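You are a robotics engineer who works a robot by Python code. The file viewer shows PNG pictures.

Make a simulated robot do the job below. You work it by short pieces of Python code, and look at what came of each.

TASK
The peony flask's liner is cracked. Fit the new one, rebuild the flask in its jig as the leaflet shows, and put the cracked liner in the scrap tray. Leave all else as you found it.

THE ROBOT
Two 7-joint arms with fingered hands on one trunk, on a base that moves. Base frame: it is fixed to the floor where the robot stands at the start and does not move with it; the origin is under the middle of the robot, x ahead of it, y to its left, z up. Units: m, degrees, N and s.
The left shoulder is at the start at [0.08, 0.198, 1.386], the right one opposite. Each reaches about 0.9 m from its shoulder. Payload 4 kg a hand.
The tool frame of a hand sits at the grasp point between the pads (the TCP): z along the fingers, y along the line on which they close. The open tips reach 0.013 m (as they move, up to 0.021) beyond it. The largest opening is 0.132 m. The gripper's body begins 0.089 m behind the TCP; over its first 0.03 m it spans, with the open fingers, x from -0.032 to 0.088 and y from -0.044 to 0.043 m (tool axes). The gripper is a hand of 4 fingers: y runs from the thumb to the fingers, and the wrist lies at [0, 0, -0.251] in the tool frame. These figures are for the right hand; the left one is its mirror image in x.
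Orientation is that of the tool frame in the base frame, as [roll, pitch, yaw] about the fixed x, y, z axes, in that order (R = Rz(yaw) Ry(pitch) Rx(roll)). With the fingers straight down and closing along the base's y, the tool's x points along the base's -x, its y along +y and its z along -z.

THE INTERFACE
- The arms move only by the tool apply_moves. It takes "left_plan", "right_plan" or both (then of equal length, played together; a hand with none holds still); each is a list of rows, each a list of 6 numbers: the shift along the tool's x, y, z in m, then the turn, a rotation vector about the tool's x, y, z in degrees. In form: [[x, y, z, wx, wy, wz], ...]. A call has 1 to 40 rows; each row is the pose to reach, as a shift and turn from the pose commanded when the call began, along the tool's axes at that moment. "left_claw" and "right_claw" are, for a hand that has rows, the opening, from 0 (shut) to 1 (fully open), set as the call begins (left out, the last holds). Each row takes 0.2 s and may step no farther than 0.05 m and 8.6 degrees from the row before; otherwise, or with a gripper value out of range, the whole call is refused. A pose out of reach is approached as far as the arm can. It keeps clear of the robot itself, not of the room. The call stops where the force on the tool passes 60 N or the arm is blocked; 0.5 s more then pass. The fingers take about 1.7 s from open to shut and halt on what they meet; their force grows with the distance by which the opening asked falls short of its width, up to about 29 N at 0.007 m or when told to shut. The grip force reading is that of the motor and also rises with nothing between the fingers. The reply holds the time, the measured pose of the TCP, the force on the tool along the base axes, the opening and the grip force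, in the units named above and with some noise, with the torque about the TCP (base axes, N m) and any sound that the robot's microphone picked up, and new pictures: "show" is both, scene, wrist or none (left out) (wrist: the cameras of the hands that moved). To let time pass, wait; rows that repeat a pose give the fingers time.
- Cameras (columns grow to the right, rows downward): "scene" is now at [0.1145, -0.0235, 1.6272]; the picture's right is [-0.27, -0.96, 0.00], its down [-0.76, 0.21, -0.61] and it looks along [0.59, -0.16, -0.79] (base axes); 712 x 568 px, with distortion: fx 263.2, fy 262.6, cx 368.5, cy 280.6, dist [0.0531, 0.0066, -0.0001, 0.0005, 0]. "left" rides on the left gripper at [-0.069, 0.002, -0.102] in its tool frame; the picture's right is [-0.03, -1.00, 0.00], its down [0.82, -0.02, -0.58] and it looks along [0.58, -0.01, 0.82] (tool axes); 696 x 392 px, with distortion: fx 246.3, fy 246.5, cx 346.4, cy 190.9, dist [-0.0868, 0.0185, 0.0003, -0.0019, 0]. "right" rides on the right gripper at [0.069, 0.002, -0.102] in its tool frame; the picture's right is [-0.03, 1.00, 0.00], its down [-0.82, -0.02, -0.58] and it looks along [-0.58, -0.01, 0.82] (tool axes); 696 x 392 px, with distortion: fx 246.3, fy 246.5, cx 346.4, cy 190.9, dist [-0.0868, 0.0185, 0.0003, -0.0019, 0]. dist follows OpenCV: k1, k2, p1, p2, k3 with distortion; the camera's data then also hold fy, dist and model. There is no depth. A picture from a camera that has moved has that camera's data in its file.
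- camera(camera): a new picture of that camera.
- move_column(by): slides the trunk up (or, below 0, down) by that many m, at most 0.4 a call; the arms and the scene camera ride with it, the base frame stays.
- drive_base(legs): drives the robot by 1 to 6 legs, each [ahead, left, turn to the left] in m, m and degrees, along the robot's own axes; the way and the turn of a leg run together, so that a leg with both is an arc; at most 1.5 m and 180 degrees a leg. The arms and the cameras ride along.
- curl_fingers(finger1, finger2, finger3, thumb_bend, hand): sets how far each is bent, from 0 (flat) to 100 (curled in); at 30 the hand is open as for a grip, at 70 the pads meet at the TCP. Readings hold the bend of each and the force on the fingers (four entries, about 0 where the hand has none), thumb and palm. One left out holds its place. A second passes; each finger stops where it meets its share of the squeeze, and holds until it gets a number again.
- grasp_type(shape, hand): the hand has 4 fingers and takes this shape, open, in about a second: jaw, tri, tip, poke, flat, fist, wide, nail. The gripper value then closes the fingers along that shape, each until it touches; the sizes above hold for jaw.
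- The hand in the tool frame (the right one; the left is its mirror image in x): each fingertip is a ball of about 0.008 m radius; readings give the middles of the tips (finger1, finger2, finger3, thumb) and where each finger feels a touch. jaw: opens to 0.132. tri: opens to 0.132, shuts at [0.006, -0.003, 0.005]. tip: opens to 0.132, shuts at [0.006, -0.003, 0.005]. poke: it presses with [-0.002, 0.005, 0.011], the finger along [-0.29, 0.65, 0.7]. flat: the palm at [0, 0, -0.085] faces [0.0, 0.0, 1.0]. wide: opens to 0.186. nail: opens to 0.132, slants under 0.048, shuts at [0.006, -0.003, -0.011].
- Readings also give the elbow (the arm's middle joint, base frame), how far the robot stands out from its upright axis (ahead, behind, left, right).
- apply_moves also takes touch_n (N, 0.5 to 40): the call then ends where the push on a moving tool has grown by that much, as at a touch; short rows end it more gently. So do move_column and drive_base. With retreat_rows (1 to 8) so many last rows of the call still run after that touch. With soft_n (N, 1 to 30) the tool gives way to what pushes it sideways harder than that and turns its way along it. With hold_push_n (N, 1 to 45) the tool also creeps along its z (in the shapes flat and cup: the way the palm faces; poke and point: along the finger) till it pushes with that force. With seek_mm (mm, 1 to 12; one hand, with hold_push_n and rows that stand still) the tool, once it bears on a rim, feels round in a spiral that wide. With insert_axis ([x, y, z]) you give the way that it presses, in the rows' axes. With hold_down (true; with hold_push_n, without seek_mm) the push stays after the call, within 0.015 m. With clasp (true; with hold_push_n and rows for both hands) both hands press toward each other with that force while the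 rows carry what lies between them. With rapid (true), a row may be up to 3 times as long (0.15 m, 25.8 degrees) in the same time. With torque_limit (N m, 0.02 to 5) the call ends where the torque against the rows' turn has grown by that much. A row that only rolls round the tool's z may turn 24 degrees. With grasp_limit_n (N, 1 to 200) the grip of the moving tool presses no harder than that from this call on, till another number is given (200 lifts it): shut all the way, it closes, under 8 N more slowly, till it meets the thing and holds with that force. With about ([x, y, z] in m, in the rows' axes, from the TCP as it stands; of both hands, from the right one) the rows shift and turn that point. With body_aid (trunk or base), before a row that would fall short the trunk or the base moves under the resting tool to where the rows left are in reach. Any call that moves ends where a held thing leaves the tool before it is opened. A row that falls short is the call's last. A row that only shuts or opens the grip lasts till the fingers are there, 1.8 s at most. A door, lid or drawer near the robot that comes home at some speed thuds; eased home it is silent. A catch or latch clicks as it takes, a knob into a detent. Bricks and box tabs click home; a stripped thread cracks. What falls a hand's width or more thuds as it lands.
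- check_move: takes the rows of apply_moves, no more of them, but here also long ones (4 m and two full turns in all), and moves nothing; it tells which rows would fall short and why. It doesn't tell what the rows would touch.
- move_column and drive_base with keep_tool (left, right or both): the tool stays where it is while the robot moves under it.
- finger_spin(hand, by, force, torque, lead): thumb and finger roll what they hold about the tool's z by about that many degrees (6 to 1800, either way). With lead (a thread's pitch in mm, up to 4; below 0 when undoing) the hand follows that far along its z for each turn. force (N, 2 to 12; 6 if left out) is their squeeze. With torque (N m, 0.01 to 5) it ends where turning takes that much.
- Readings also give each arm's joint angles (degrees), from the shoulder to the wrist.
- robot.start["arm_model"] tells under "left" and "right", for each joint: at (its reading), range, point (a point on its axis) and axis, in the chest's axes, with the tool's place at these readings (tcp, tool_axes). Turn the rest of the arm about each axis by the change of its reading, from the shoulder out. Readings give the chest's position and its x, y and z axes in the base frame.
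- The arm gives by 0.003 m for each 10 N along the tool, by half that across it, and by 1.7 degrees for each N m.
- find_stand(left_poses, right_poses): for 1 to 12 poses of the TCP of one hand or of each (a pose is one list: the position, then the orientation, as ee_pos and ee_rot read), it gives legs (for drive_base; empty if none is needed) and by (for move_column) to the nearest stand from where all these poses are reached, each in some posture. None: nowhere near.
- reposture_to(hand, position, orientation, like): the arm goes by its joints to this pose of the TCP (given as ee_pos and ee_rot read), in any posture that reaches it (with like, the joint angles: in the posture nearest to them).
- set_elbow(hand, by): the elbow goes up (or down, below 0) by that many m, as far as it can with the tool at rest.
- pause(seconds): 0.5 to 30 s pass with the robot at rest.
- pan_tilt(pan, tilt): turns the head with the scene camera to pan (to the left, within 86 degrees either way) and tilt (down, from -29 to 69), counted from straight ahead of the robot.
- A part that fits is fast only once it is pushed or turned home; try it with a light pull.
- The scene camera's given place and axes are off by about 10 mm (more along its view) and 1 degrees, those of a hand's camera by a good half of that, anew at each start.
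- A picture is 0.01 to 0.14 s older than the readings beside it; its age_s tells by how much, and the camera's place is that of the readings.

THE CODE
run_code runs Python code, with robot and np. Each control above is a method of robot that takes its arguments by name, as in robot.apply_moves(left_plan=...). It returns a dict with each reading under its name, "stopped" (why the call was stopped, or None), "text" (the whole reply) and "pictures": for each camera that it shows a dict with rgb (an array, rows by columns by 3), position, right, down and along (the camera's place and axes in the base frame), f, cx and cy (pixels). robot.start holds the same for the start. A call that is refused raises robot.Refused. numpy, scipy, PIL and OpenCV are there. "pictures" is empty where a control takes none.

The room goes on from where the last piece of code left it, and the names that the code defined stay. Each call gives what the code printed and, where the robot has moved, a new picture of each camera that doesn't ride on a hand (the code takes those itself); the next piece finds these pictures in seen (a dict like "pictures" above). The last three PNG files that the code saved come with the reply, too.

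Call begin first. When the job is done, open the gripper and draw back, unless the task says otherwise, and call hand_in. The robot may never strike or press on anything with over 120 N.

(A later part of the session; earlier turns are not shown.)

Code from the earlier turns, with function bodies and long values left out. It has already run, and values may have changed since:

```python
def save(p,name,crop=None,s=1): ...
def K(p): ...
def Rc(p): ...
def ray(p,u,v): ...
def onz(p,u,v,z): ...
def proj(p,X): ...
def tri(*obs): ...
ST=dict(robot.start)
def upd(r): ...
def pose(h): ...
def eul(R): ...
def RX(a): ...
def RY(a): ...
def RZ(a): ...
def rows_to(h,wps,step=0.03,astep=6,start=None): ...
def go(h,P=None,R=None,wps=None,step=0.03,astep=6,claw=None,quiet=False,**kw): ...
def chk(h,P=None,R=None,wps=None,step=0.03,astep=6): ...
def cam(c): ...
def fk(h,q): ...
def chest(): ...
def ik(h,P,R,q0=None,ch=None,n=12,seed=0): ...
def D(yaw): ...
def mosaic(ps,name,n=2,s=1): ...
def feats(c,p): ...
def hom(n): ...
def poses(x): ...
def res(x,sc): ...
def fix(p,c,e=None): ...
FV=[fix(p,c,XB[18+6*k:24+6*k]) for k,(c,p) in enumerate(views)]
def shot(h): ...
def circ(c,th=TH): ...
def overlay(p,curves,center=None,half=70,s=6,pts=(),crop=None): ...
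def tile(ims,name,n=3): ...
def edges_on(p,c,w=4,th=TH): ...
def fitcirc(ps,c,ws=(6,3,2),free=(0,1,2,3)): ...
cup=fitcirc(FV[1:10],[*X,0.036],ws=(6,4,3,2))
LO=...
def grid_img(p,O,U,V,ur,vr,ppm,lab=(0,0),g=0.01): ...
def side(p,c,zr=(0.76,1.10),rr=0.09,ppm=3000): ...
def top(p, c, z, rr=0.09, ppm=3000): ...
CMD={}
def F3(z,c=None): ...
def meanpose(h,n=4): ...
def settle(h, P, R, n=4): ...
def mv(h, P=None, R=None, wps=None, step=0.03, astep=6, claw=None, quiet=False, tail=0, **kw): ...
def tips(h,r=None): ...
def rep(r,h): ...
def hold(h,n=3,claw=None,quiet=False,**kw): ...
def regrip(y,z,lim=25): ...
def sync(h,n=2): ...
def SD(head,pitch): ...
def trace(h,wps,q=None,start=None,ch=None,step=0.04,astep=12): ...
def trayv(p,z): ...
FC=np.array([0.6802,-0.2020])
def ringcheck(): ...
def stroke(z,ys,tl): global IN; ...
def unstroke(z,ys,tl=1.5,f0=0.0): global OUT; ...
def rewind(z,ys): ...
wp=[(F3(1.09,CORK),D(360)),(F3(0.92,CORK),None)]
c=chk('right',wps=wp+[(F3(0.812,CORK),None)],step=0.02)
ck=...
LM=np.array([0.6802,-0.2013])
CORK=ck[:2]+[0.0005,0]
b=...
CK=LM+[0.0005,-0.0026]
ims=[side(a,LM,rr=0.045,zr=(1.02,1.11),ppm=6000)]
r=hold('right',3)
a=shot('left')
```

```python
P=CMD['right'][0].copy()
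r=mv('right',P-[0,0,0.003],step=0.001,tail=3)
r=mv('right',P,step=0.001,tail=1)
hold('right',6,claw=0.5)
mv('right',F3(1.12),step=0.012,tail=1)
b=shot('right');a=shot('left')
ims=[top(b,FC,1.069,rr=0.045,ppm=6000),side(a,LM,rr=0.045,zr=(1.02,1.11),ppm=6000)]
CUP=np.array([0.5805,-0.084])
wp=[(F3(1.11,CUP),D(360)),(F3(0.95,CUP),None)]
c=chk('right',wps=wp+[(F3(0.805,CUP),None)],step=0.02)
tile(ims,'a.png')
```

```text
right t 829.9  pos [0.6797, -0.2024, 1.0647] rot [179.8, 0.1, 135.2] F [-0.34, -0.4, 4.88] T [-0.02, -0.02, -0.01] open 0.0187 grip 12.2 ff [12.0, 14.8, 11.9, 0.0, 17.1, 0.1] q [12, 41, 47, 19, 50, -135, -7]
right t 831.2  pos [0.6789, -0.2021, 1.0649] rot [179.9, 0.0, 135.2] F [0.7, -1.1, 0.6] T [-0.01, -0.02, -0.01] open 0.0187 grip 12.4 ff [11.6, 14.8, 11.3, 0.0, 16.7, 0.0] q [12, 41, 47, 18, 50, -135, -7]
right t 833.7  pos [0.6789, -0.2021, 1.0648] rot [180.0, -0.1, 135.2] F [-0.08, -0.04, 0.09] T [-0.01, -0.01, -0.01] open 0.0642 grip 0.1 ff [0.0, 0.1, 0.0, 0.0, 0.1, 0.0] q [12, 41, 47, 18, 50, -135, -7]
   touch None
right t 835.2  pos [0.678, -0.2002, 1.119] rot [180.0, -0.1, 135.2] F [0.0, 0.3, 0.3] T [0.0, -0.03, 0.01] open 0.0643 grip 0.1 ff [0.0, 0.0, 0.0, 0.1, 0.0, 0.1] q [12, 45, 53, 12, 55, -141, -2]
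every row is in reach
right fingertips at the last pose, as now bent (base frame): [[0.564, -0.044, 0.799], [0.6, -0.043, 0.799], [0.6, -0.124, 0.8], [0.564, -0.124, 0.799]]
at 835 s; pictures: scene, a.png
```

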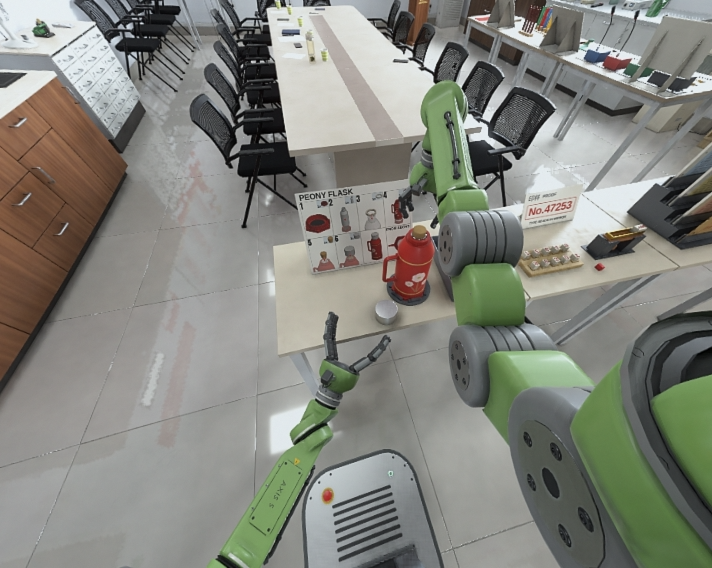

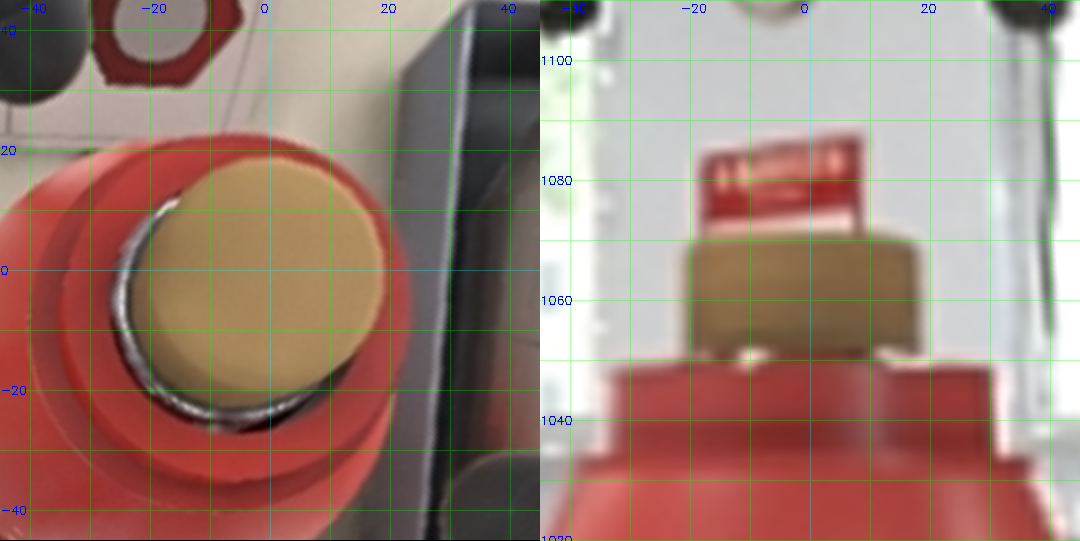

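```python
hold('right',8,claw=0.0,grasp_limit_n=5,quiet=True)
P,R=pose('right');print(tips('right'))
# one pair of tips over the cork's middle
off=D(315)@np.array([0.012,0,0])
mv('right',F3(1.10)-off,step=0.01)
r=mv('right',F3(1.074)-off,step=0.001,touch_n=12)
a=shot('left');ims=[side(a,LM,rr=0.045,zr=(1.02,1.11),ppm=6000)]
mv('right',F3(1.115),step=0.01)
a=shot('left');ims.append(side(a,LM,rr=0.045,zr=(1.02,1.11),ppm=6000))
mv('right',wps=wp,step=0.02,claw=0.72)
r=mv('right',F3(0.87,CUP),step=0.005,touch_n=4,tail=1)
b=shot('right')
cp=fitcirc([b],[*CUP,0.829,0.0368],ws=(5,3,2),free=(0,1,3))
ims.append(top(b,CUP,0.829,rr=0.06,ppm=4500))
tile(ims,'a.png')
```

```text
[[ 0.6699 -0.1827  1.1131]
 [ 0.6942 -0.2101  1.1125]
 [ 0.6852 -0.2186  1.1125]
 [ 0.662  -0.1902  1.1135]]
right t 840.6  pos [0.6862, -0.2088, 1.0979] rot [-179.9, -0.1, 135.2] F [-0.2, -0.3, -0.5] T [0.0, -0.05, -0.02] open 0.0 grip 5.5 ff [0.1, 0.1, 0.1, 0.0, 0.1, 0.0] q [13, 47, 47, 14, 52, -137, -6]
!! ["stopped in row 27 (right hand): the force on the tool changed by as much as was asked; the commanded pose now lies on the row's line, as far along as the tool got"]
right t 846.6 STOP pos [0.6882, -0.2096, 1.0837] rot [180.0, -0.2, 135.2] F [-1.1, 0.1, 2.4] T [0.02, 0.07, 0.01] open 0.0 grip 4.9 ff [0.0, 0.0, 0.0, 0.0, 0.0, 0.0] q [13, 46, 44, 15, 50, -135, -8]
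right t 848.1  pos [0.6787, -0.2005, 1.1117] rot [180.0, -0.1, 135.2] F [1.1, 0.7, -0.2] T [0.01, -0.03, 0.03] open 0.0 grip 5.2 ff [0.1, 0.1, 0.0, 0.1, 0.0, 0.0] q [12, 45, 52, 13, 55, -141, -2]
right t 851.9  pos [0.5801, -0.0834, 0.9483] rot [-179.8, 0.1, 179.8] F [-0.1, -0.1, 0.6] T [0.0, 0.02, 0.02] open 0.0919 grip 0.0 ff [0.1, 0.0, 0.0, 0.1, 0.0, 0.0] q [1, -1, 67, 38, 47, -131, -43]
right t 855.8  pos [0.5796, -0.0833, 0.867] rot [-179.8, 0.2, 179.8] F [-0.7, -0.3, 0.4] T [-0.05, -0.02, 0.01] open 0.0919 grip 0.1 ff [0.1, 0.0, 0.0, 0.1, 0.0, 0.0] q [1, 1, 54, 39, 38, -116, -52]
circle [ 0.5834 -0.0852  0.829   0.0362] med 0.33127054370489867 87
at 856 s; pictures: scene, a.png
```

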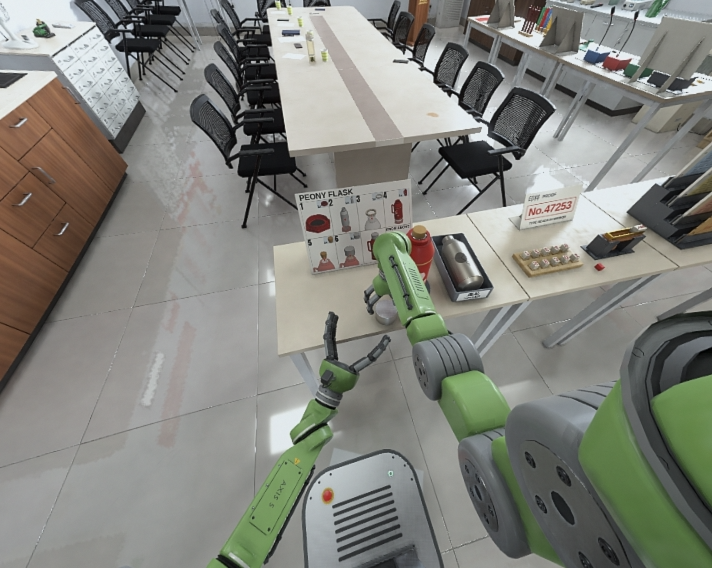

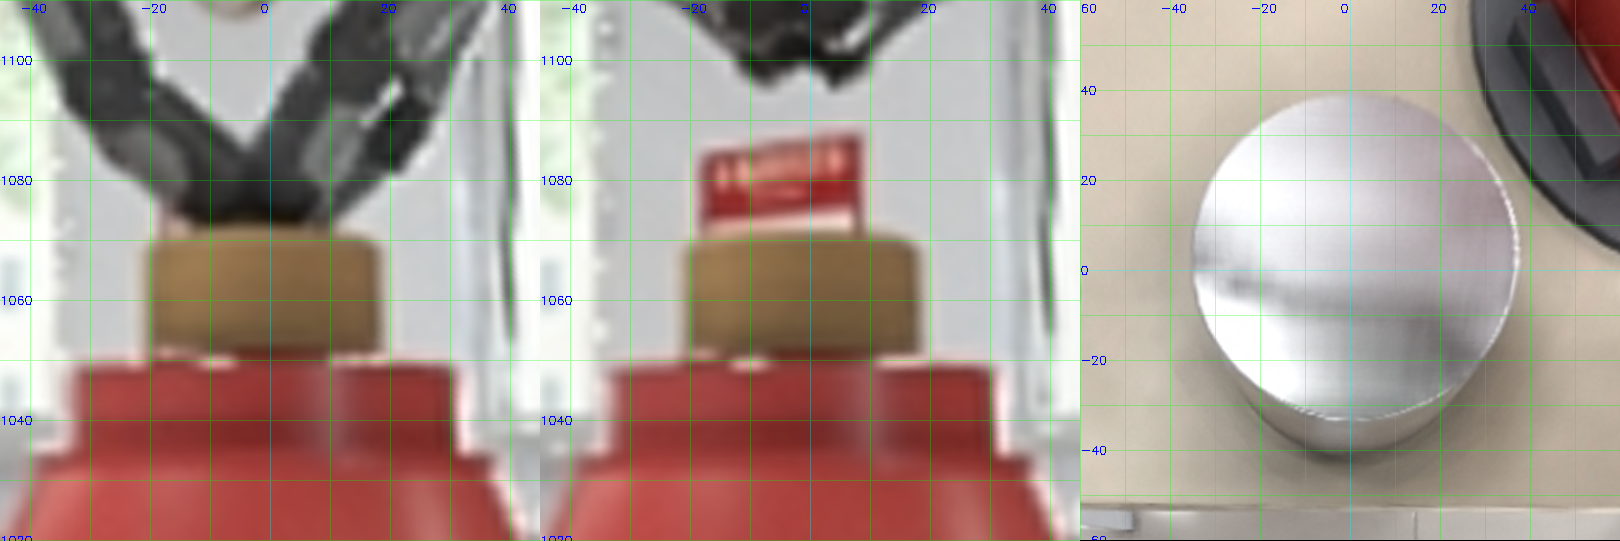

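```python
CUP=np.array([0.5848,-0.0855])
r=mv('right',F3(0.8095,CUP),step=0.005,touch_n=3)
if not r['stopped']:
    hold('right',8,claw=0,grasp_limit_n=14)
    print(tips('right').mean(0))
    mv('right',F3(0.85,CUP),step=0.006)
    mv('right',wps=[(F3(1.125,CUP),None),(F3(1.125),D(315)),(F3(1.085),None)],step=0.02,tail=2)
    b=shot('right');a=shot('left');zt=ST['right_ee_pos'][2];print(tips('right').mean(0),ST['right_opening'])
    tile([top(b,FC,zt+0.021,rr=0.05,ppm=5400),top(b,FC,zt-0.027,rr=0.05,ppm=5400),side(a,FC,rr=0.05,zr=(1.02,1.12),ppm=5400)],'a.png')
```

```text
right t 858.8  pos [0.5847, -0.0837, 0.806] rot [-179.8, 0.2, 179.8] F [-0.2, 0.1, -0.4] T [0.02, -0.06, -0.06] open 0.0919 grip 0.0 ff [0.0, 0.0, 0.1, 0.1, 0.1, 0.1] q [1, 7, 43, 36, 32, -103, -58]
right t 861.8  pos [0.5847, -0.0835, 0.8061] rot [-179.8, 0.2, 179.8] F [0.09, 0.01, -0.19] T [-0.01, -0.01, 0.03] open 0.0586 grip 14.2 ff [12.8, 11.7, 12.3, 0.1, 11.5, 0.1] q [1, 7, 43, 36, 32, -103, -58]
   touch [[0.0162, 0.033, 0.0052], [-0.0167, 0.0303, 0.0057], [-0.0156, -0.0317, 0.0056], [0.016, -0.0355, 0.0048]]
[ 0.584  -0.0844  0.8017]
right t 863.7  pos [0.5853, -0.0844, 0.8467] rot [-179.9, 0.3, 179.9] F [0.2, -0.1, -0.4] T [0.0, 0.02, 0.02] open 0.0586 grip 13.4 ff [13.1, 11.8, 12.3, 0.0, 11.6, 0.0] q [1, 4, 50, 37, 36, -111, -54]
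right t 869.5  pos [0.678, -0.2018, 1.0814] rot [179.8, 0.2, 134.9] F [-0.41, 0.06, -0.46] T [-0.01, 0.0, 0.0] open 0.0586 grip 13.9 ff [14.0, 13.7, 13.4, 0.0, 12.7, 0.1] q [12, 41, 49, 18, 52, -138, -4]
[ 0.6769 -0.2019  1.0769] 0.0586
at 869 s; pictures: scene, a.png
```

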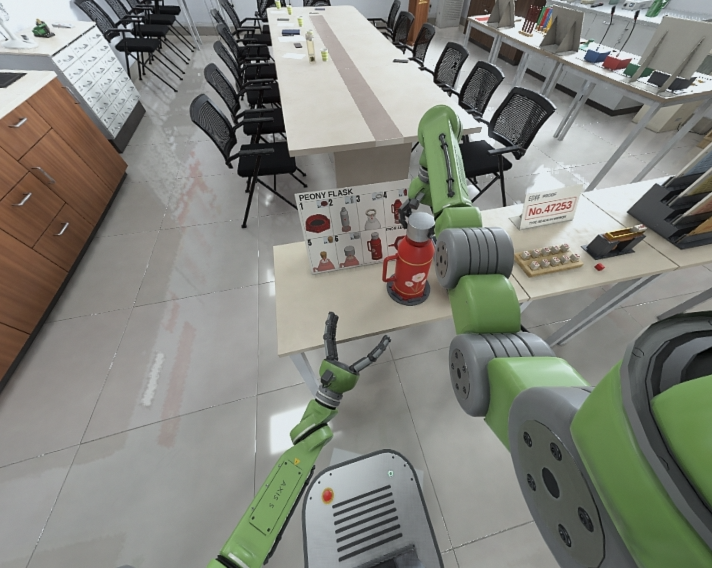

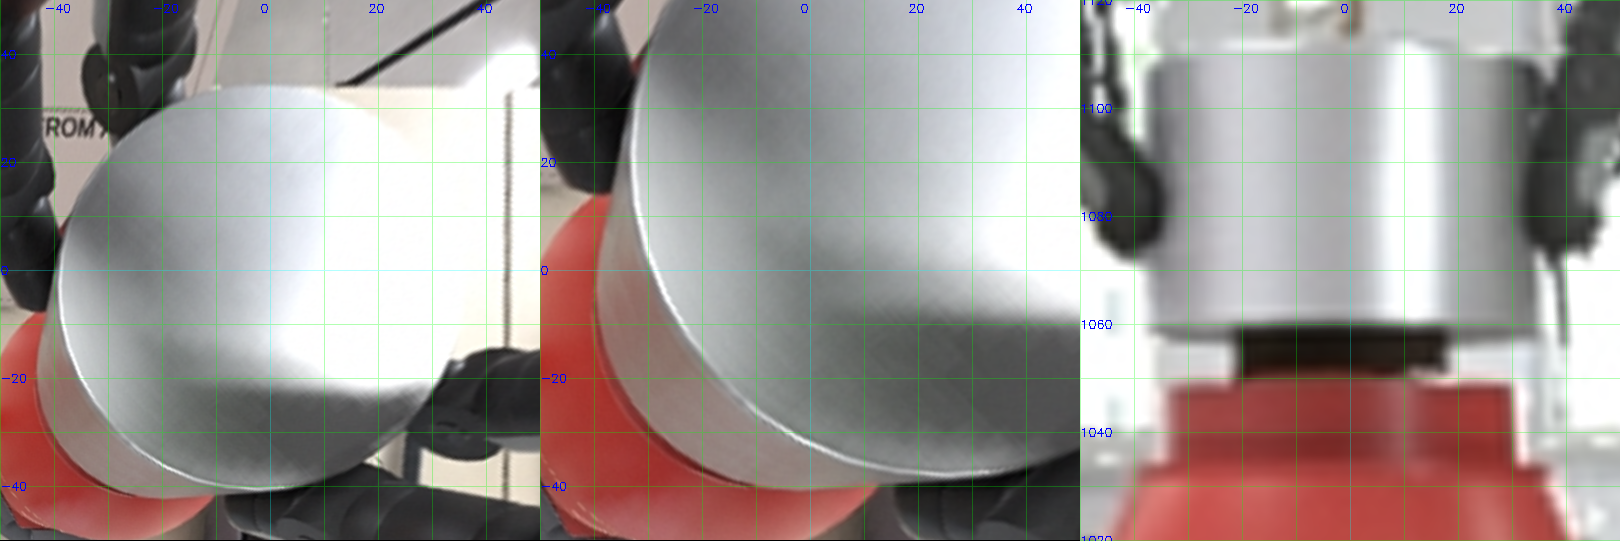

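```python
CC=FC+[0.0026,-0.0012]
mv('right',F3(1.083,CC),tail=2)
b=shot('right');zt=ST['right_ee_pos'][2];print(tips('right').mean(0))
ims=[top(b,FC,zt-0.027,rr=0.05,ppm=5400)]
r=mv('right',F3(1.056,CC),step=0.001,touch_n=3)
print(r.get('heard'))
r=hold('right',3)
ims.append(side(shot('left'),FC,rr=0.05,zr=(1.0,1.10),ppm=5400))
tile(ims,'a.png')
```

```text
right t 870.6  pos [0.6802, -0.2008, 1.0812] rot [179.8, 0.2, 134.9] F [-0.09, -0.11, -0.67] T [0.01, 0.02, 0.0] open 0.0587 grip 14.1 ff [14.0, 13.9, 13.6, 0.0, 13.1, 0.1] q [12, 42, 48, 18, 52, -137, -5]
[ 0.6791 -0.2009  1.0767]
!! ["stopped in row 26 (right hand): the force on the tool changed by as much as was asked; the commanded pose now lies on the row's line, as far along as the tool got"]
right t 876.2 STOP pos [0.6829, -0.2039, 1.0586] rot [179.9, 0.1, 134.9] F [0.2, -2.3, 0.6] T [0.01, 0.05, -0.01] open 0.0586 grip 14.1 ff [13.6, 14.1, 14.1, 0.0, 14.1, 0.1] q [12, 41, 45, 20, 50, -134, -7]
  extra {'heard': 'snap'}
snap
right t 877.3  pos [0.6829, -0.2039, 1.0586] rot [179.9, 0.1, 134.9] F [0.09, -1.59, 0.7] T [0.0, 0.07, 0.02] open 0.0586 grip 14.0 ff [13.5, 14.2, 14.1, 0.1, 14.3, 0.0] q [12, 41, 45, 20, 50, -134, -7]
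   touch [[0.0154, 0.0322, 0.0047], [-0.016, 0.0296, 0.0047], [-0.0157, -0.0319, 0.0051], [0.0156, -0.0353, 0.0051]]
at 877 s; pictures: scene, a.png
```

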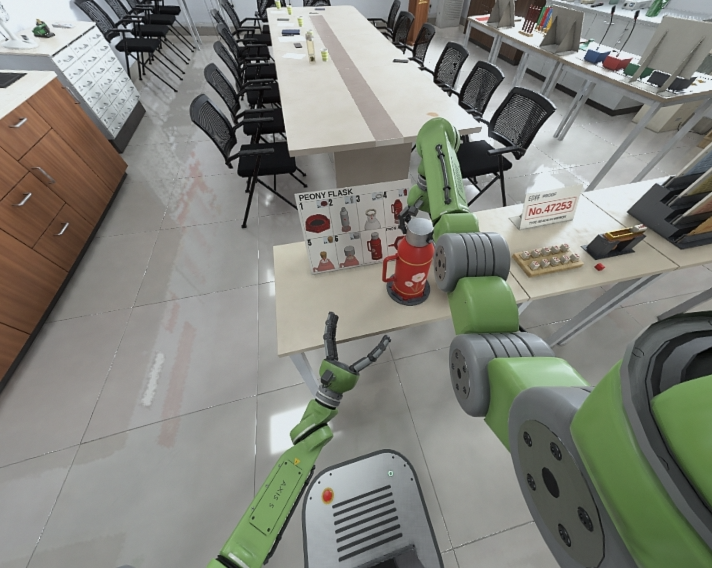

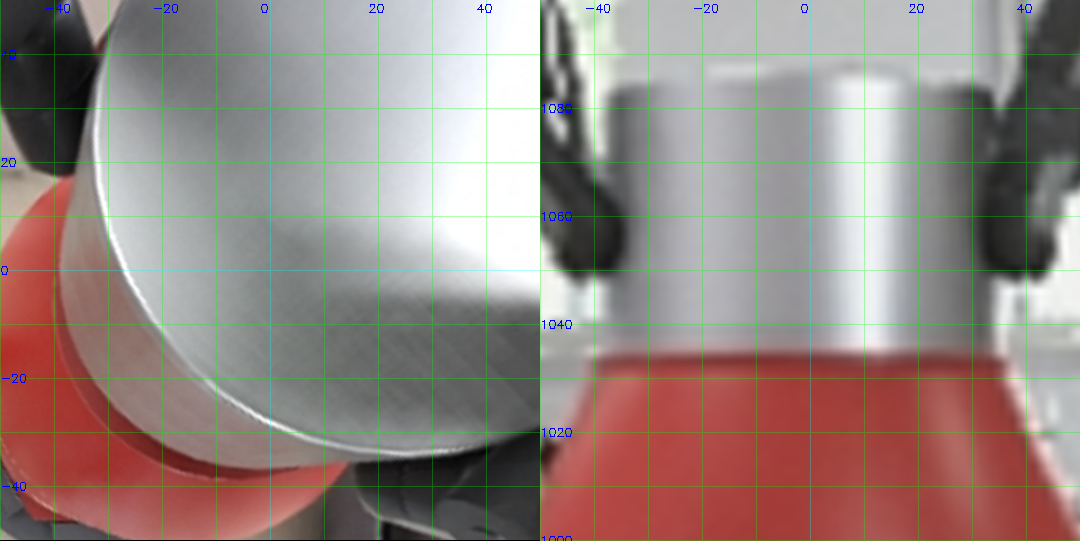

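```python
P=CMD['right'][0].copy()
r=mv('right',P-[0,0,0.002],step=0.001,tail=2)
r=hold('right',8,claw=0.85)
mv('right',F3(1.13),step=0.012)
mv('right',[0.66,-0.2,1.17],D(360),tail=2,claw=1.0);f1=shot('right')
mv('right',[0.66,-0.15,1.17],D(300),tail=2);f2=shot('right')
mv('right',[0.66,-0.2,1.17],D(240),tail=2);f3=shot('right')
mv('right',[0.66,-0.2,1.17],D(340),tail=2)
a=shot('left')
cupf=fitcirc([f1,f2,f3],cup,ws=(5,3,2));print('at first',cup)
tile([side(LO,FC,rr=0.11,ppm=2400),side(a,FC,rr=0.11,ppm=2400),top(f1,FC+[0,0.02],0.965,rr=0.11,ppm=2400)],'a.png')
save(f1,'b.png',s=2)
```

```text
right t 878.8  pos [0.6831, -0.204, 1.0584] rot [179.9, 0.1, 134.9] F [-0.4, -2.22, 3.77] T [-0.01, 0.06, 0.03] open 0.0586 grip 13.7 ff [13.4, 14.0, 14.4, 0.1, 14.6, 0.0] q [12, 41, 45, 20, 50, -134, -7]
right t 882.8  pos [0.6826, -0.2025, 1.0594] rot [179.8, 0.2, 134.9] F [-0.22, -0.36, -0.03] T [-0.01, 0.0, 0.0] open 0.1126 grip 0.1 ff [0.0, 0.1, 0.0, 0.0, 0.0, 0.1] q [12, 41, 45, 20, 50, -134, -7]
   touch None
right t 884.7  pos [0.6793, -0.2008, 1.129] rot [179.9, 0.2, 134.9] F [-1.1, -0.1, 0.2] T [0.01, -0.02, 0.0] open 0.1126 grip 0.0 ff [0.0, 0.0, 0.1, 0.0, 0.0, 0.0] q [12, 46, 53, 11, 56, -142, -1]
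right t 886.8  pos [0.6594, -0.1977, 1.1711] rot [-179.8, 0.3, 179.9] F [-0.48, 0.36, -0.2] T [0.01, -0.02, -0.03] open 0.1319 grip 0.1 ff [0.0, 0.1, 0.0, 0.0, 0.1, 0.1] q [12, 44, 60, 13, 69, -159, -33]
right t 889.5  pos [0.6586, -0.1486, 1.1694] rot [-179.9, 0.4, 119.8] F [-0.17, 0.33, -0.05] T [0.03, 0.01, 0.01] open 0.1319 grip 0.0 ff [0.0, 0.1, 0.0, 0.0, 0.0, 0.1] q [7, 41, 65, 10, 67, -156, 30]
right t 892.3  pos [0.6583, -0.1989, 1.1701] rot [179.9, 0.2, 60.0] F [0.06, 0.39, -0.2] T [0.0, -0.01, -0.01] open 0.1319 grip 0.0 ff [0.0, 0.1, 0.0, 0.1, 0.0, 0.1] q [12, 44, 62, 9, 65, -154, 83]
right t 896.2  pos [0.6592, -0.1965, 1.1704] rot [-179.8, 0.1, 160.1] F [0.11, -0.22, 0.16] T [0.0, 0.0, 0.01] open 0.1319 grip 0.0 ff [0.0, 0.0, 0.0, 0.0, 0.0, 0.0] q [12, 43, 58, 16, 72, -161, -10]
circle [ 0.6803 -0.2012  1.0809  0.0368] med 0.44821055498700885 270
at first [ 0.6802 -0.2022  1.0801  0.0368]
at 896 s; pictures: scene, a.png, b.png
```

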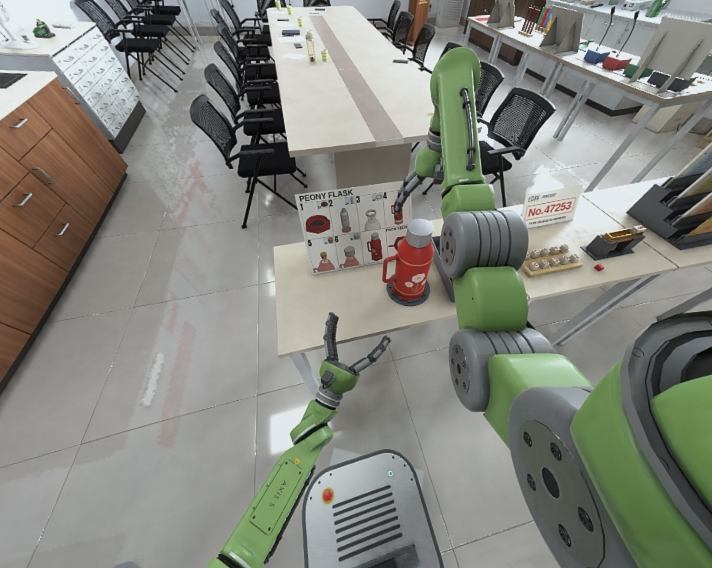

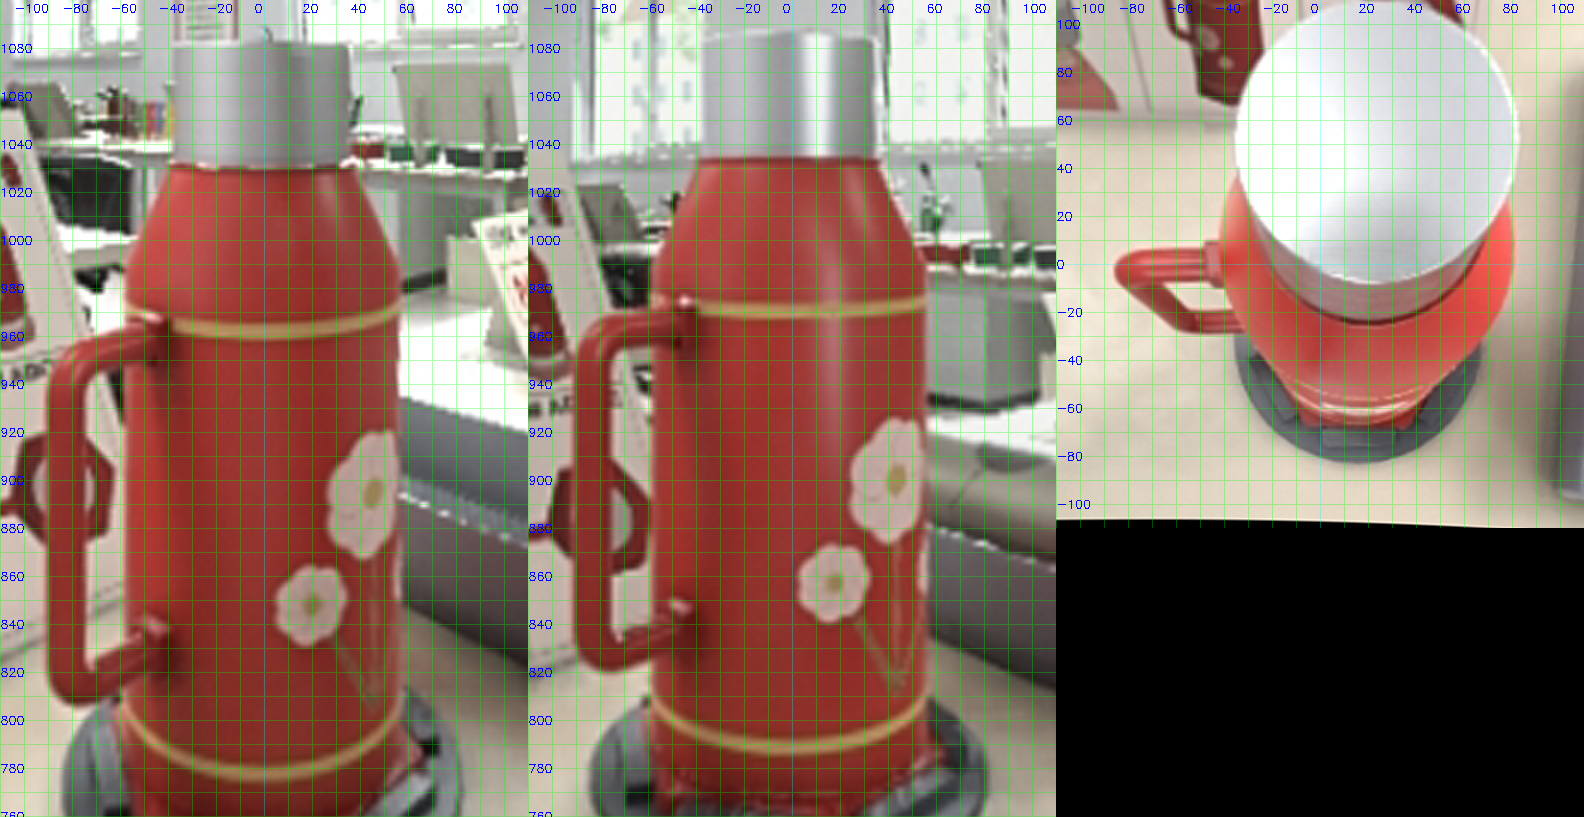

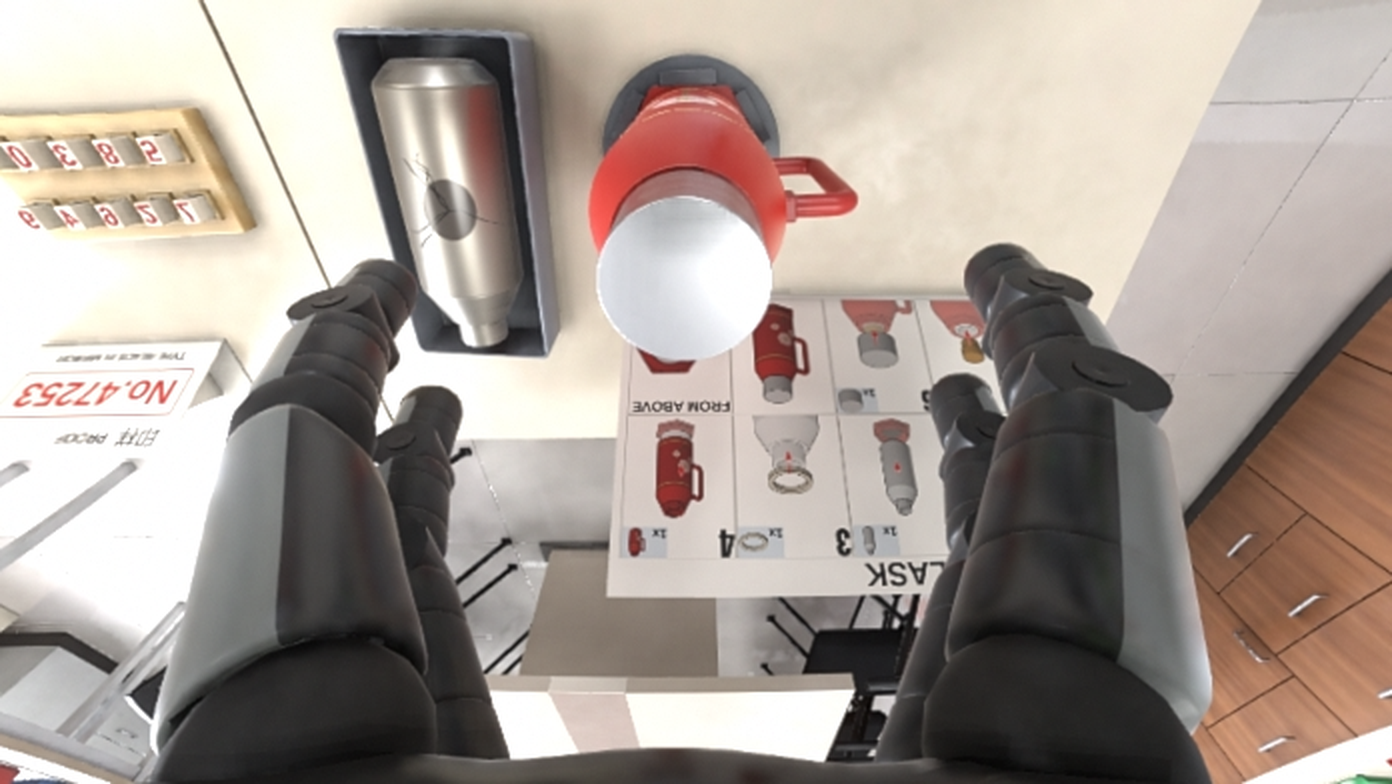

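```python
wp=[([0.62,-0.32,1.16],D(360)),([0.47,-0.42,1.08],None)]
c=chk('right',wps=wp,step=0.02)
if 'every row' in c['text']: mv('right',wps=wp,step=0.02)
r=upd(robot.drive_base(legs=[[-0.08,-0.05,0]]));print(r['stopped'],r['robot x, y, heading'])
s=shot('scene')
g=lambda p:grid_img(p,np.array([0,0,0.78]),np.array([0,-1.,0]),np.array([1.,0,0]),(-0.32,1.15),(0.5,1.15),1000,g=0.1)
tile([g(FV[15]),g(s)],'a.png',n=1)
```

```text
every row is in reach
right fingertips at the last pose, as now bent (base frame): [[0.451, -0.347, 1.074], [0.487, -0.347, 1.074], [0.487, -0.495, 1.073], [0.45, -0.495, 1.074]]
right t 900.4  pos [0.4691, -0.4171, 1.0788] rot [-179.7, 0.1, -180.0] F [0.6, -0.4, -0.6] T [0.0, -0.01, -0.03] open 0.1319 grip 0.0 ff [0.0, 0.0, 0.0, 0.1, 0.0, 0.0] q [43, 10, 82, 22, 61, -149, -72]
None [-0.0509, 0.0632, 0.3]
at 902 s; pictures: scene, a.png
```

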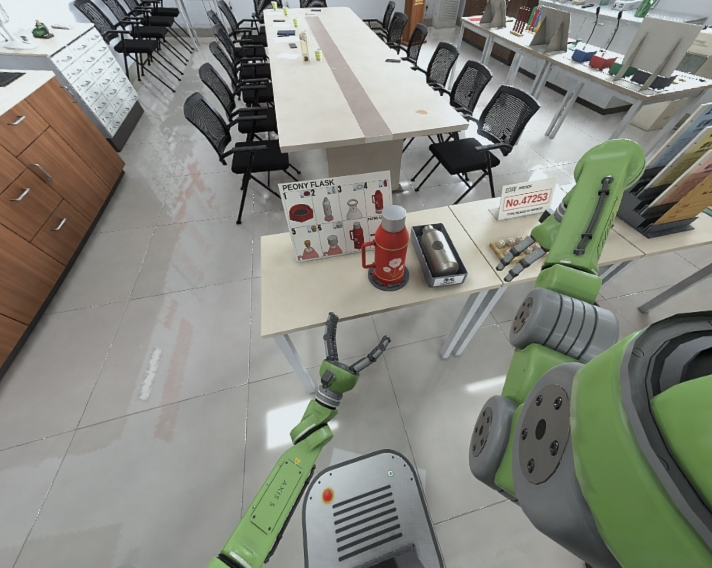

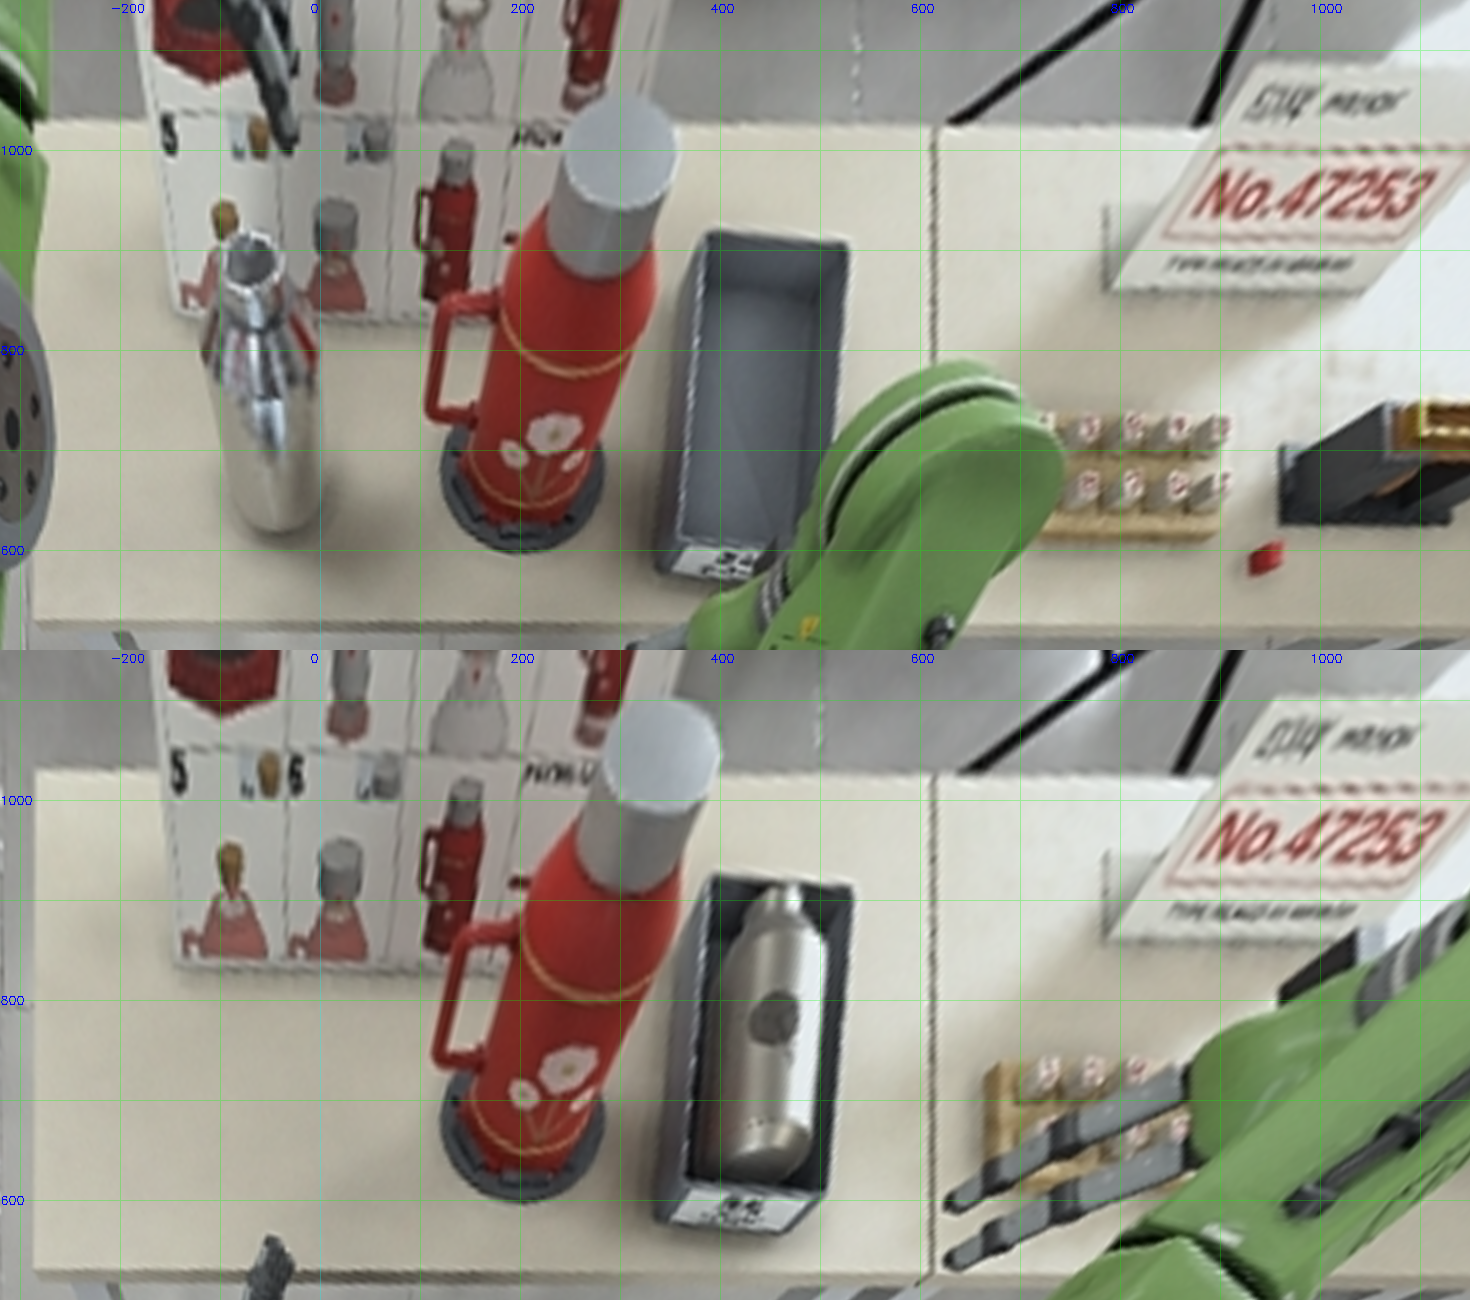

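Request:
hand_in()

```text
Handed in.
```

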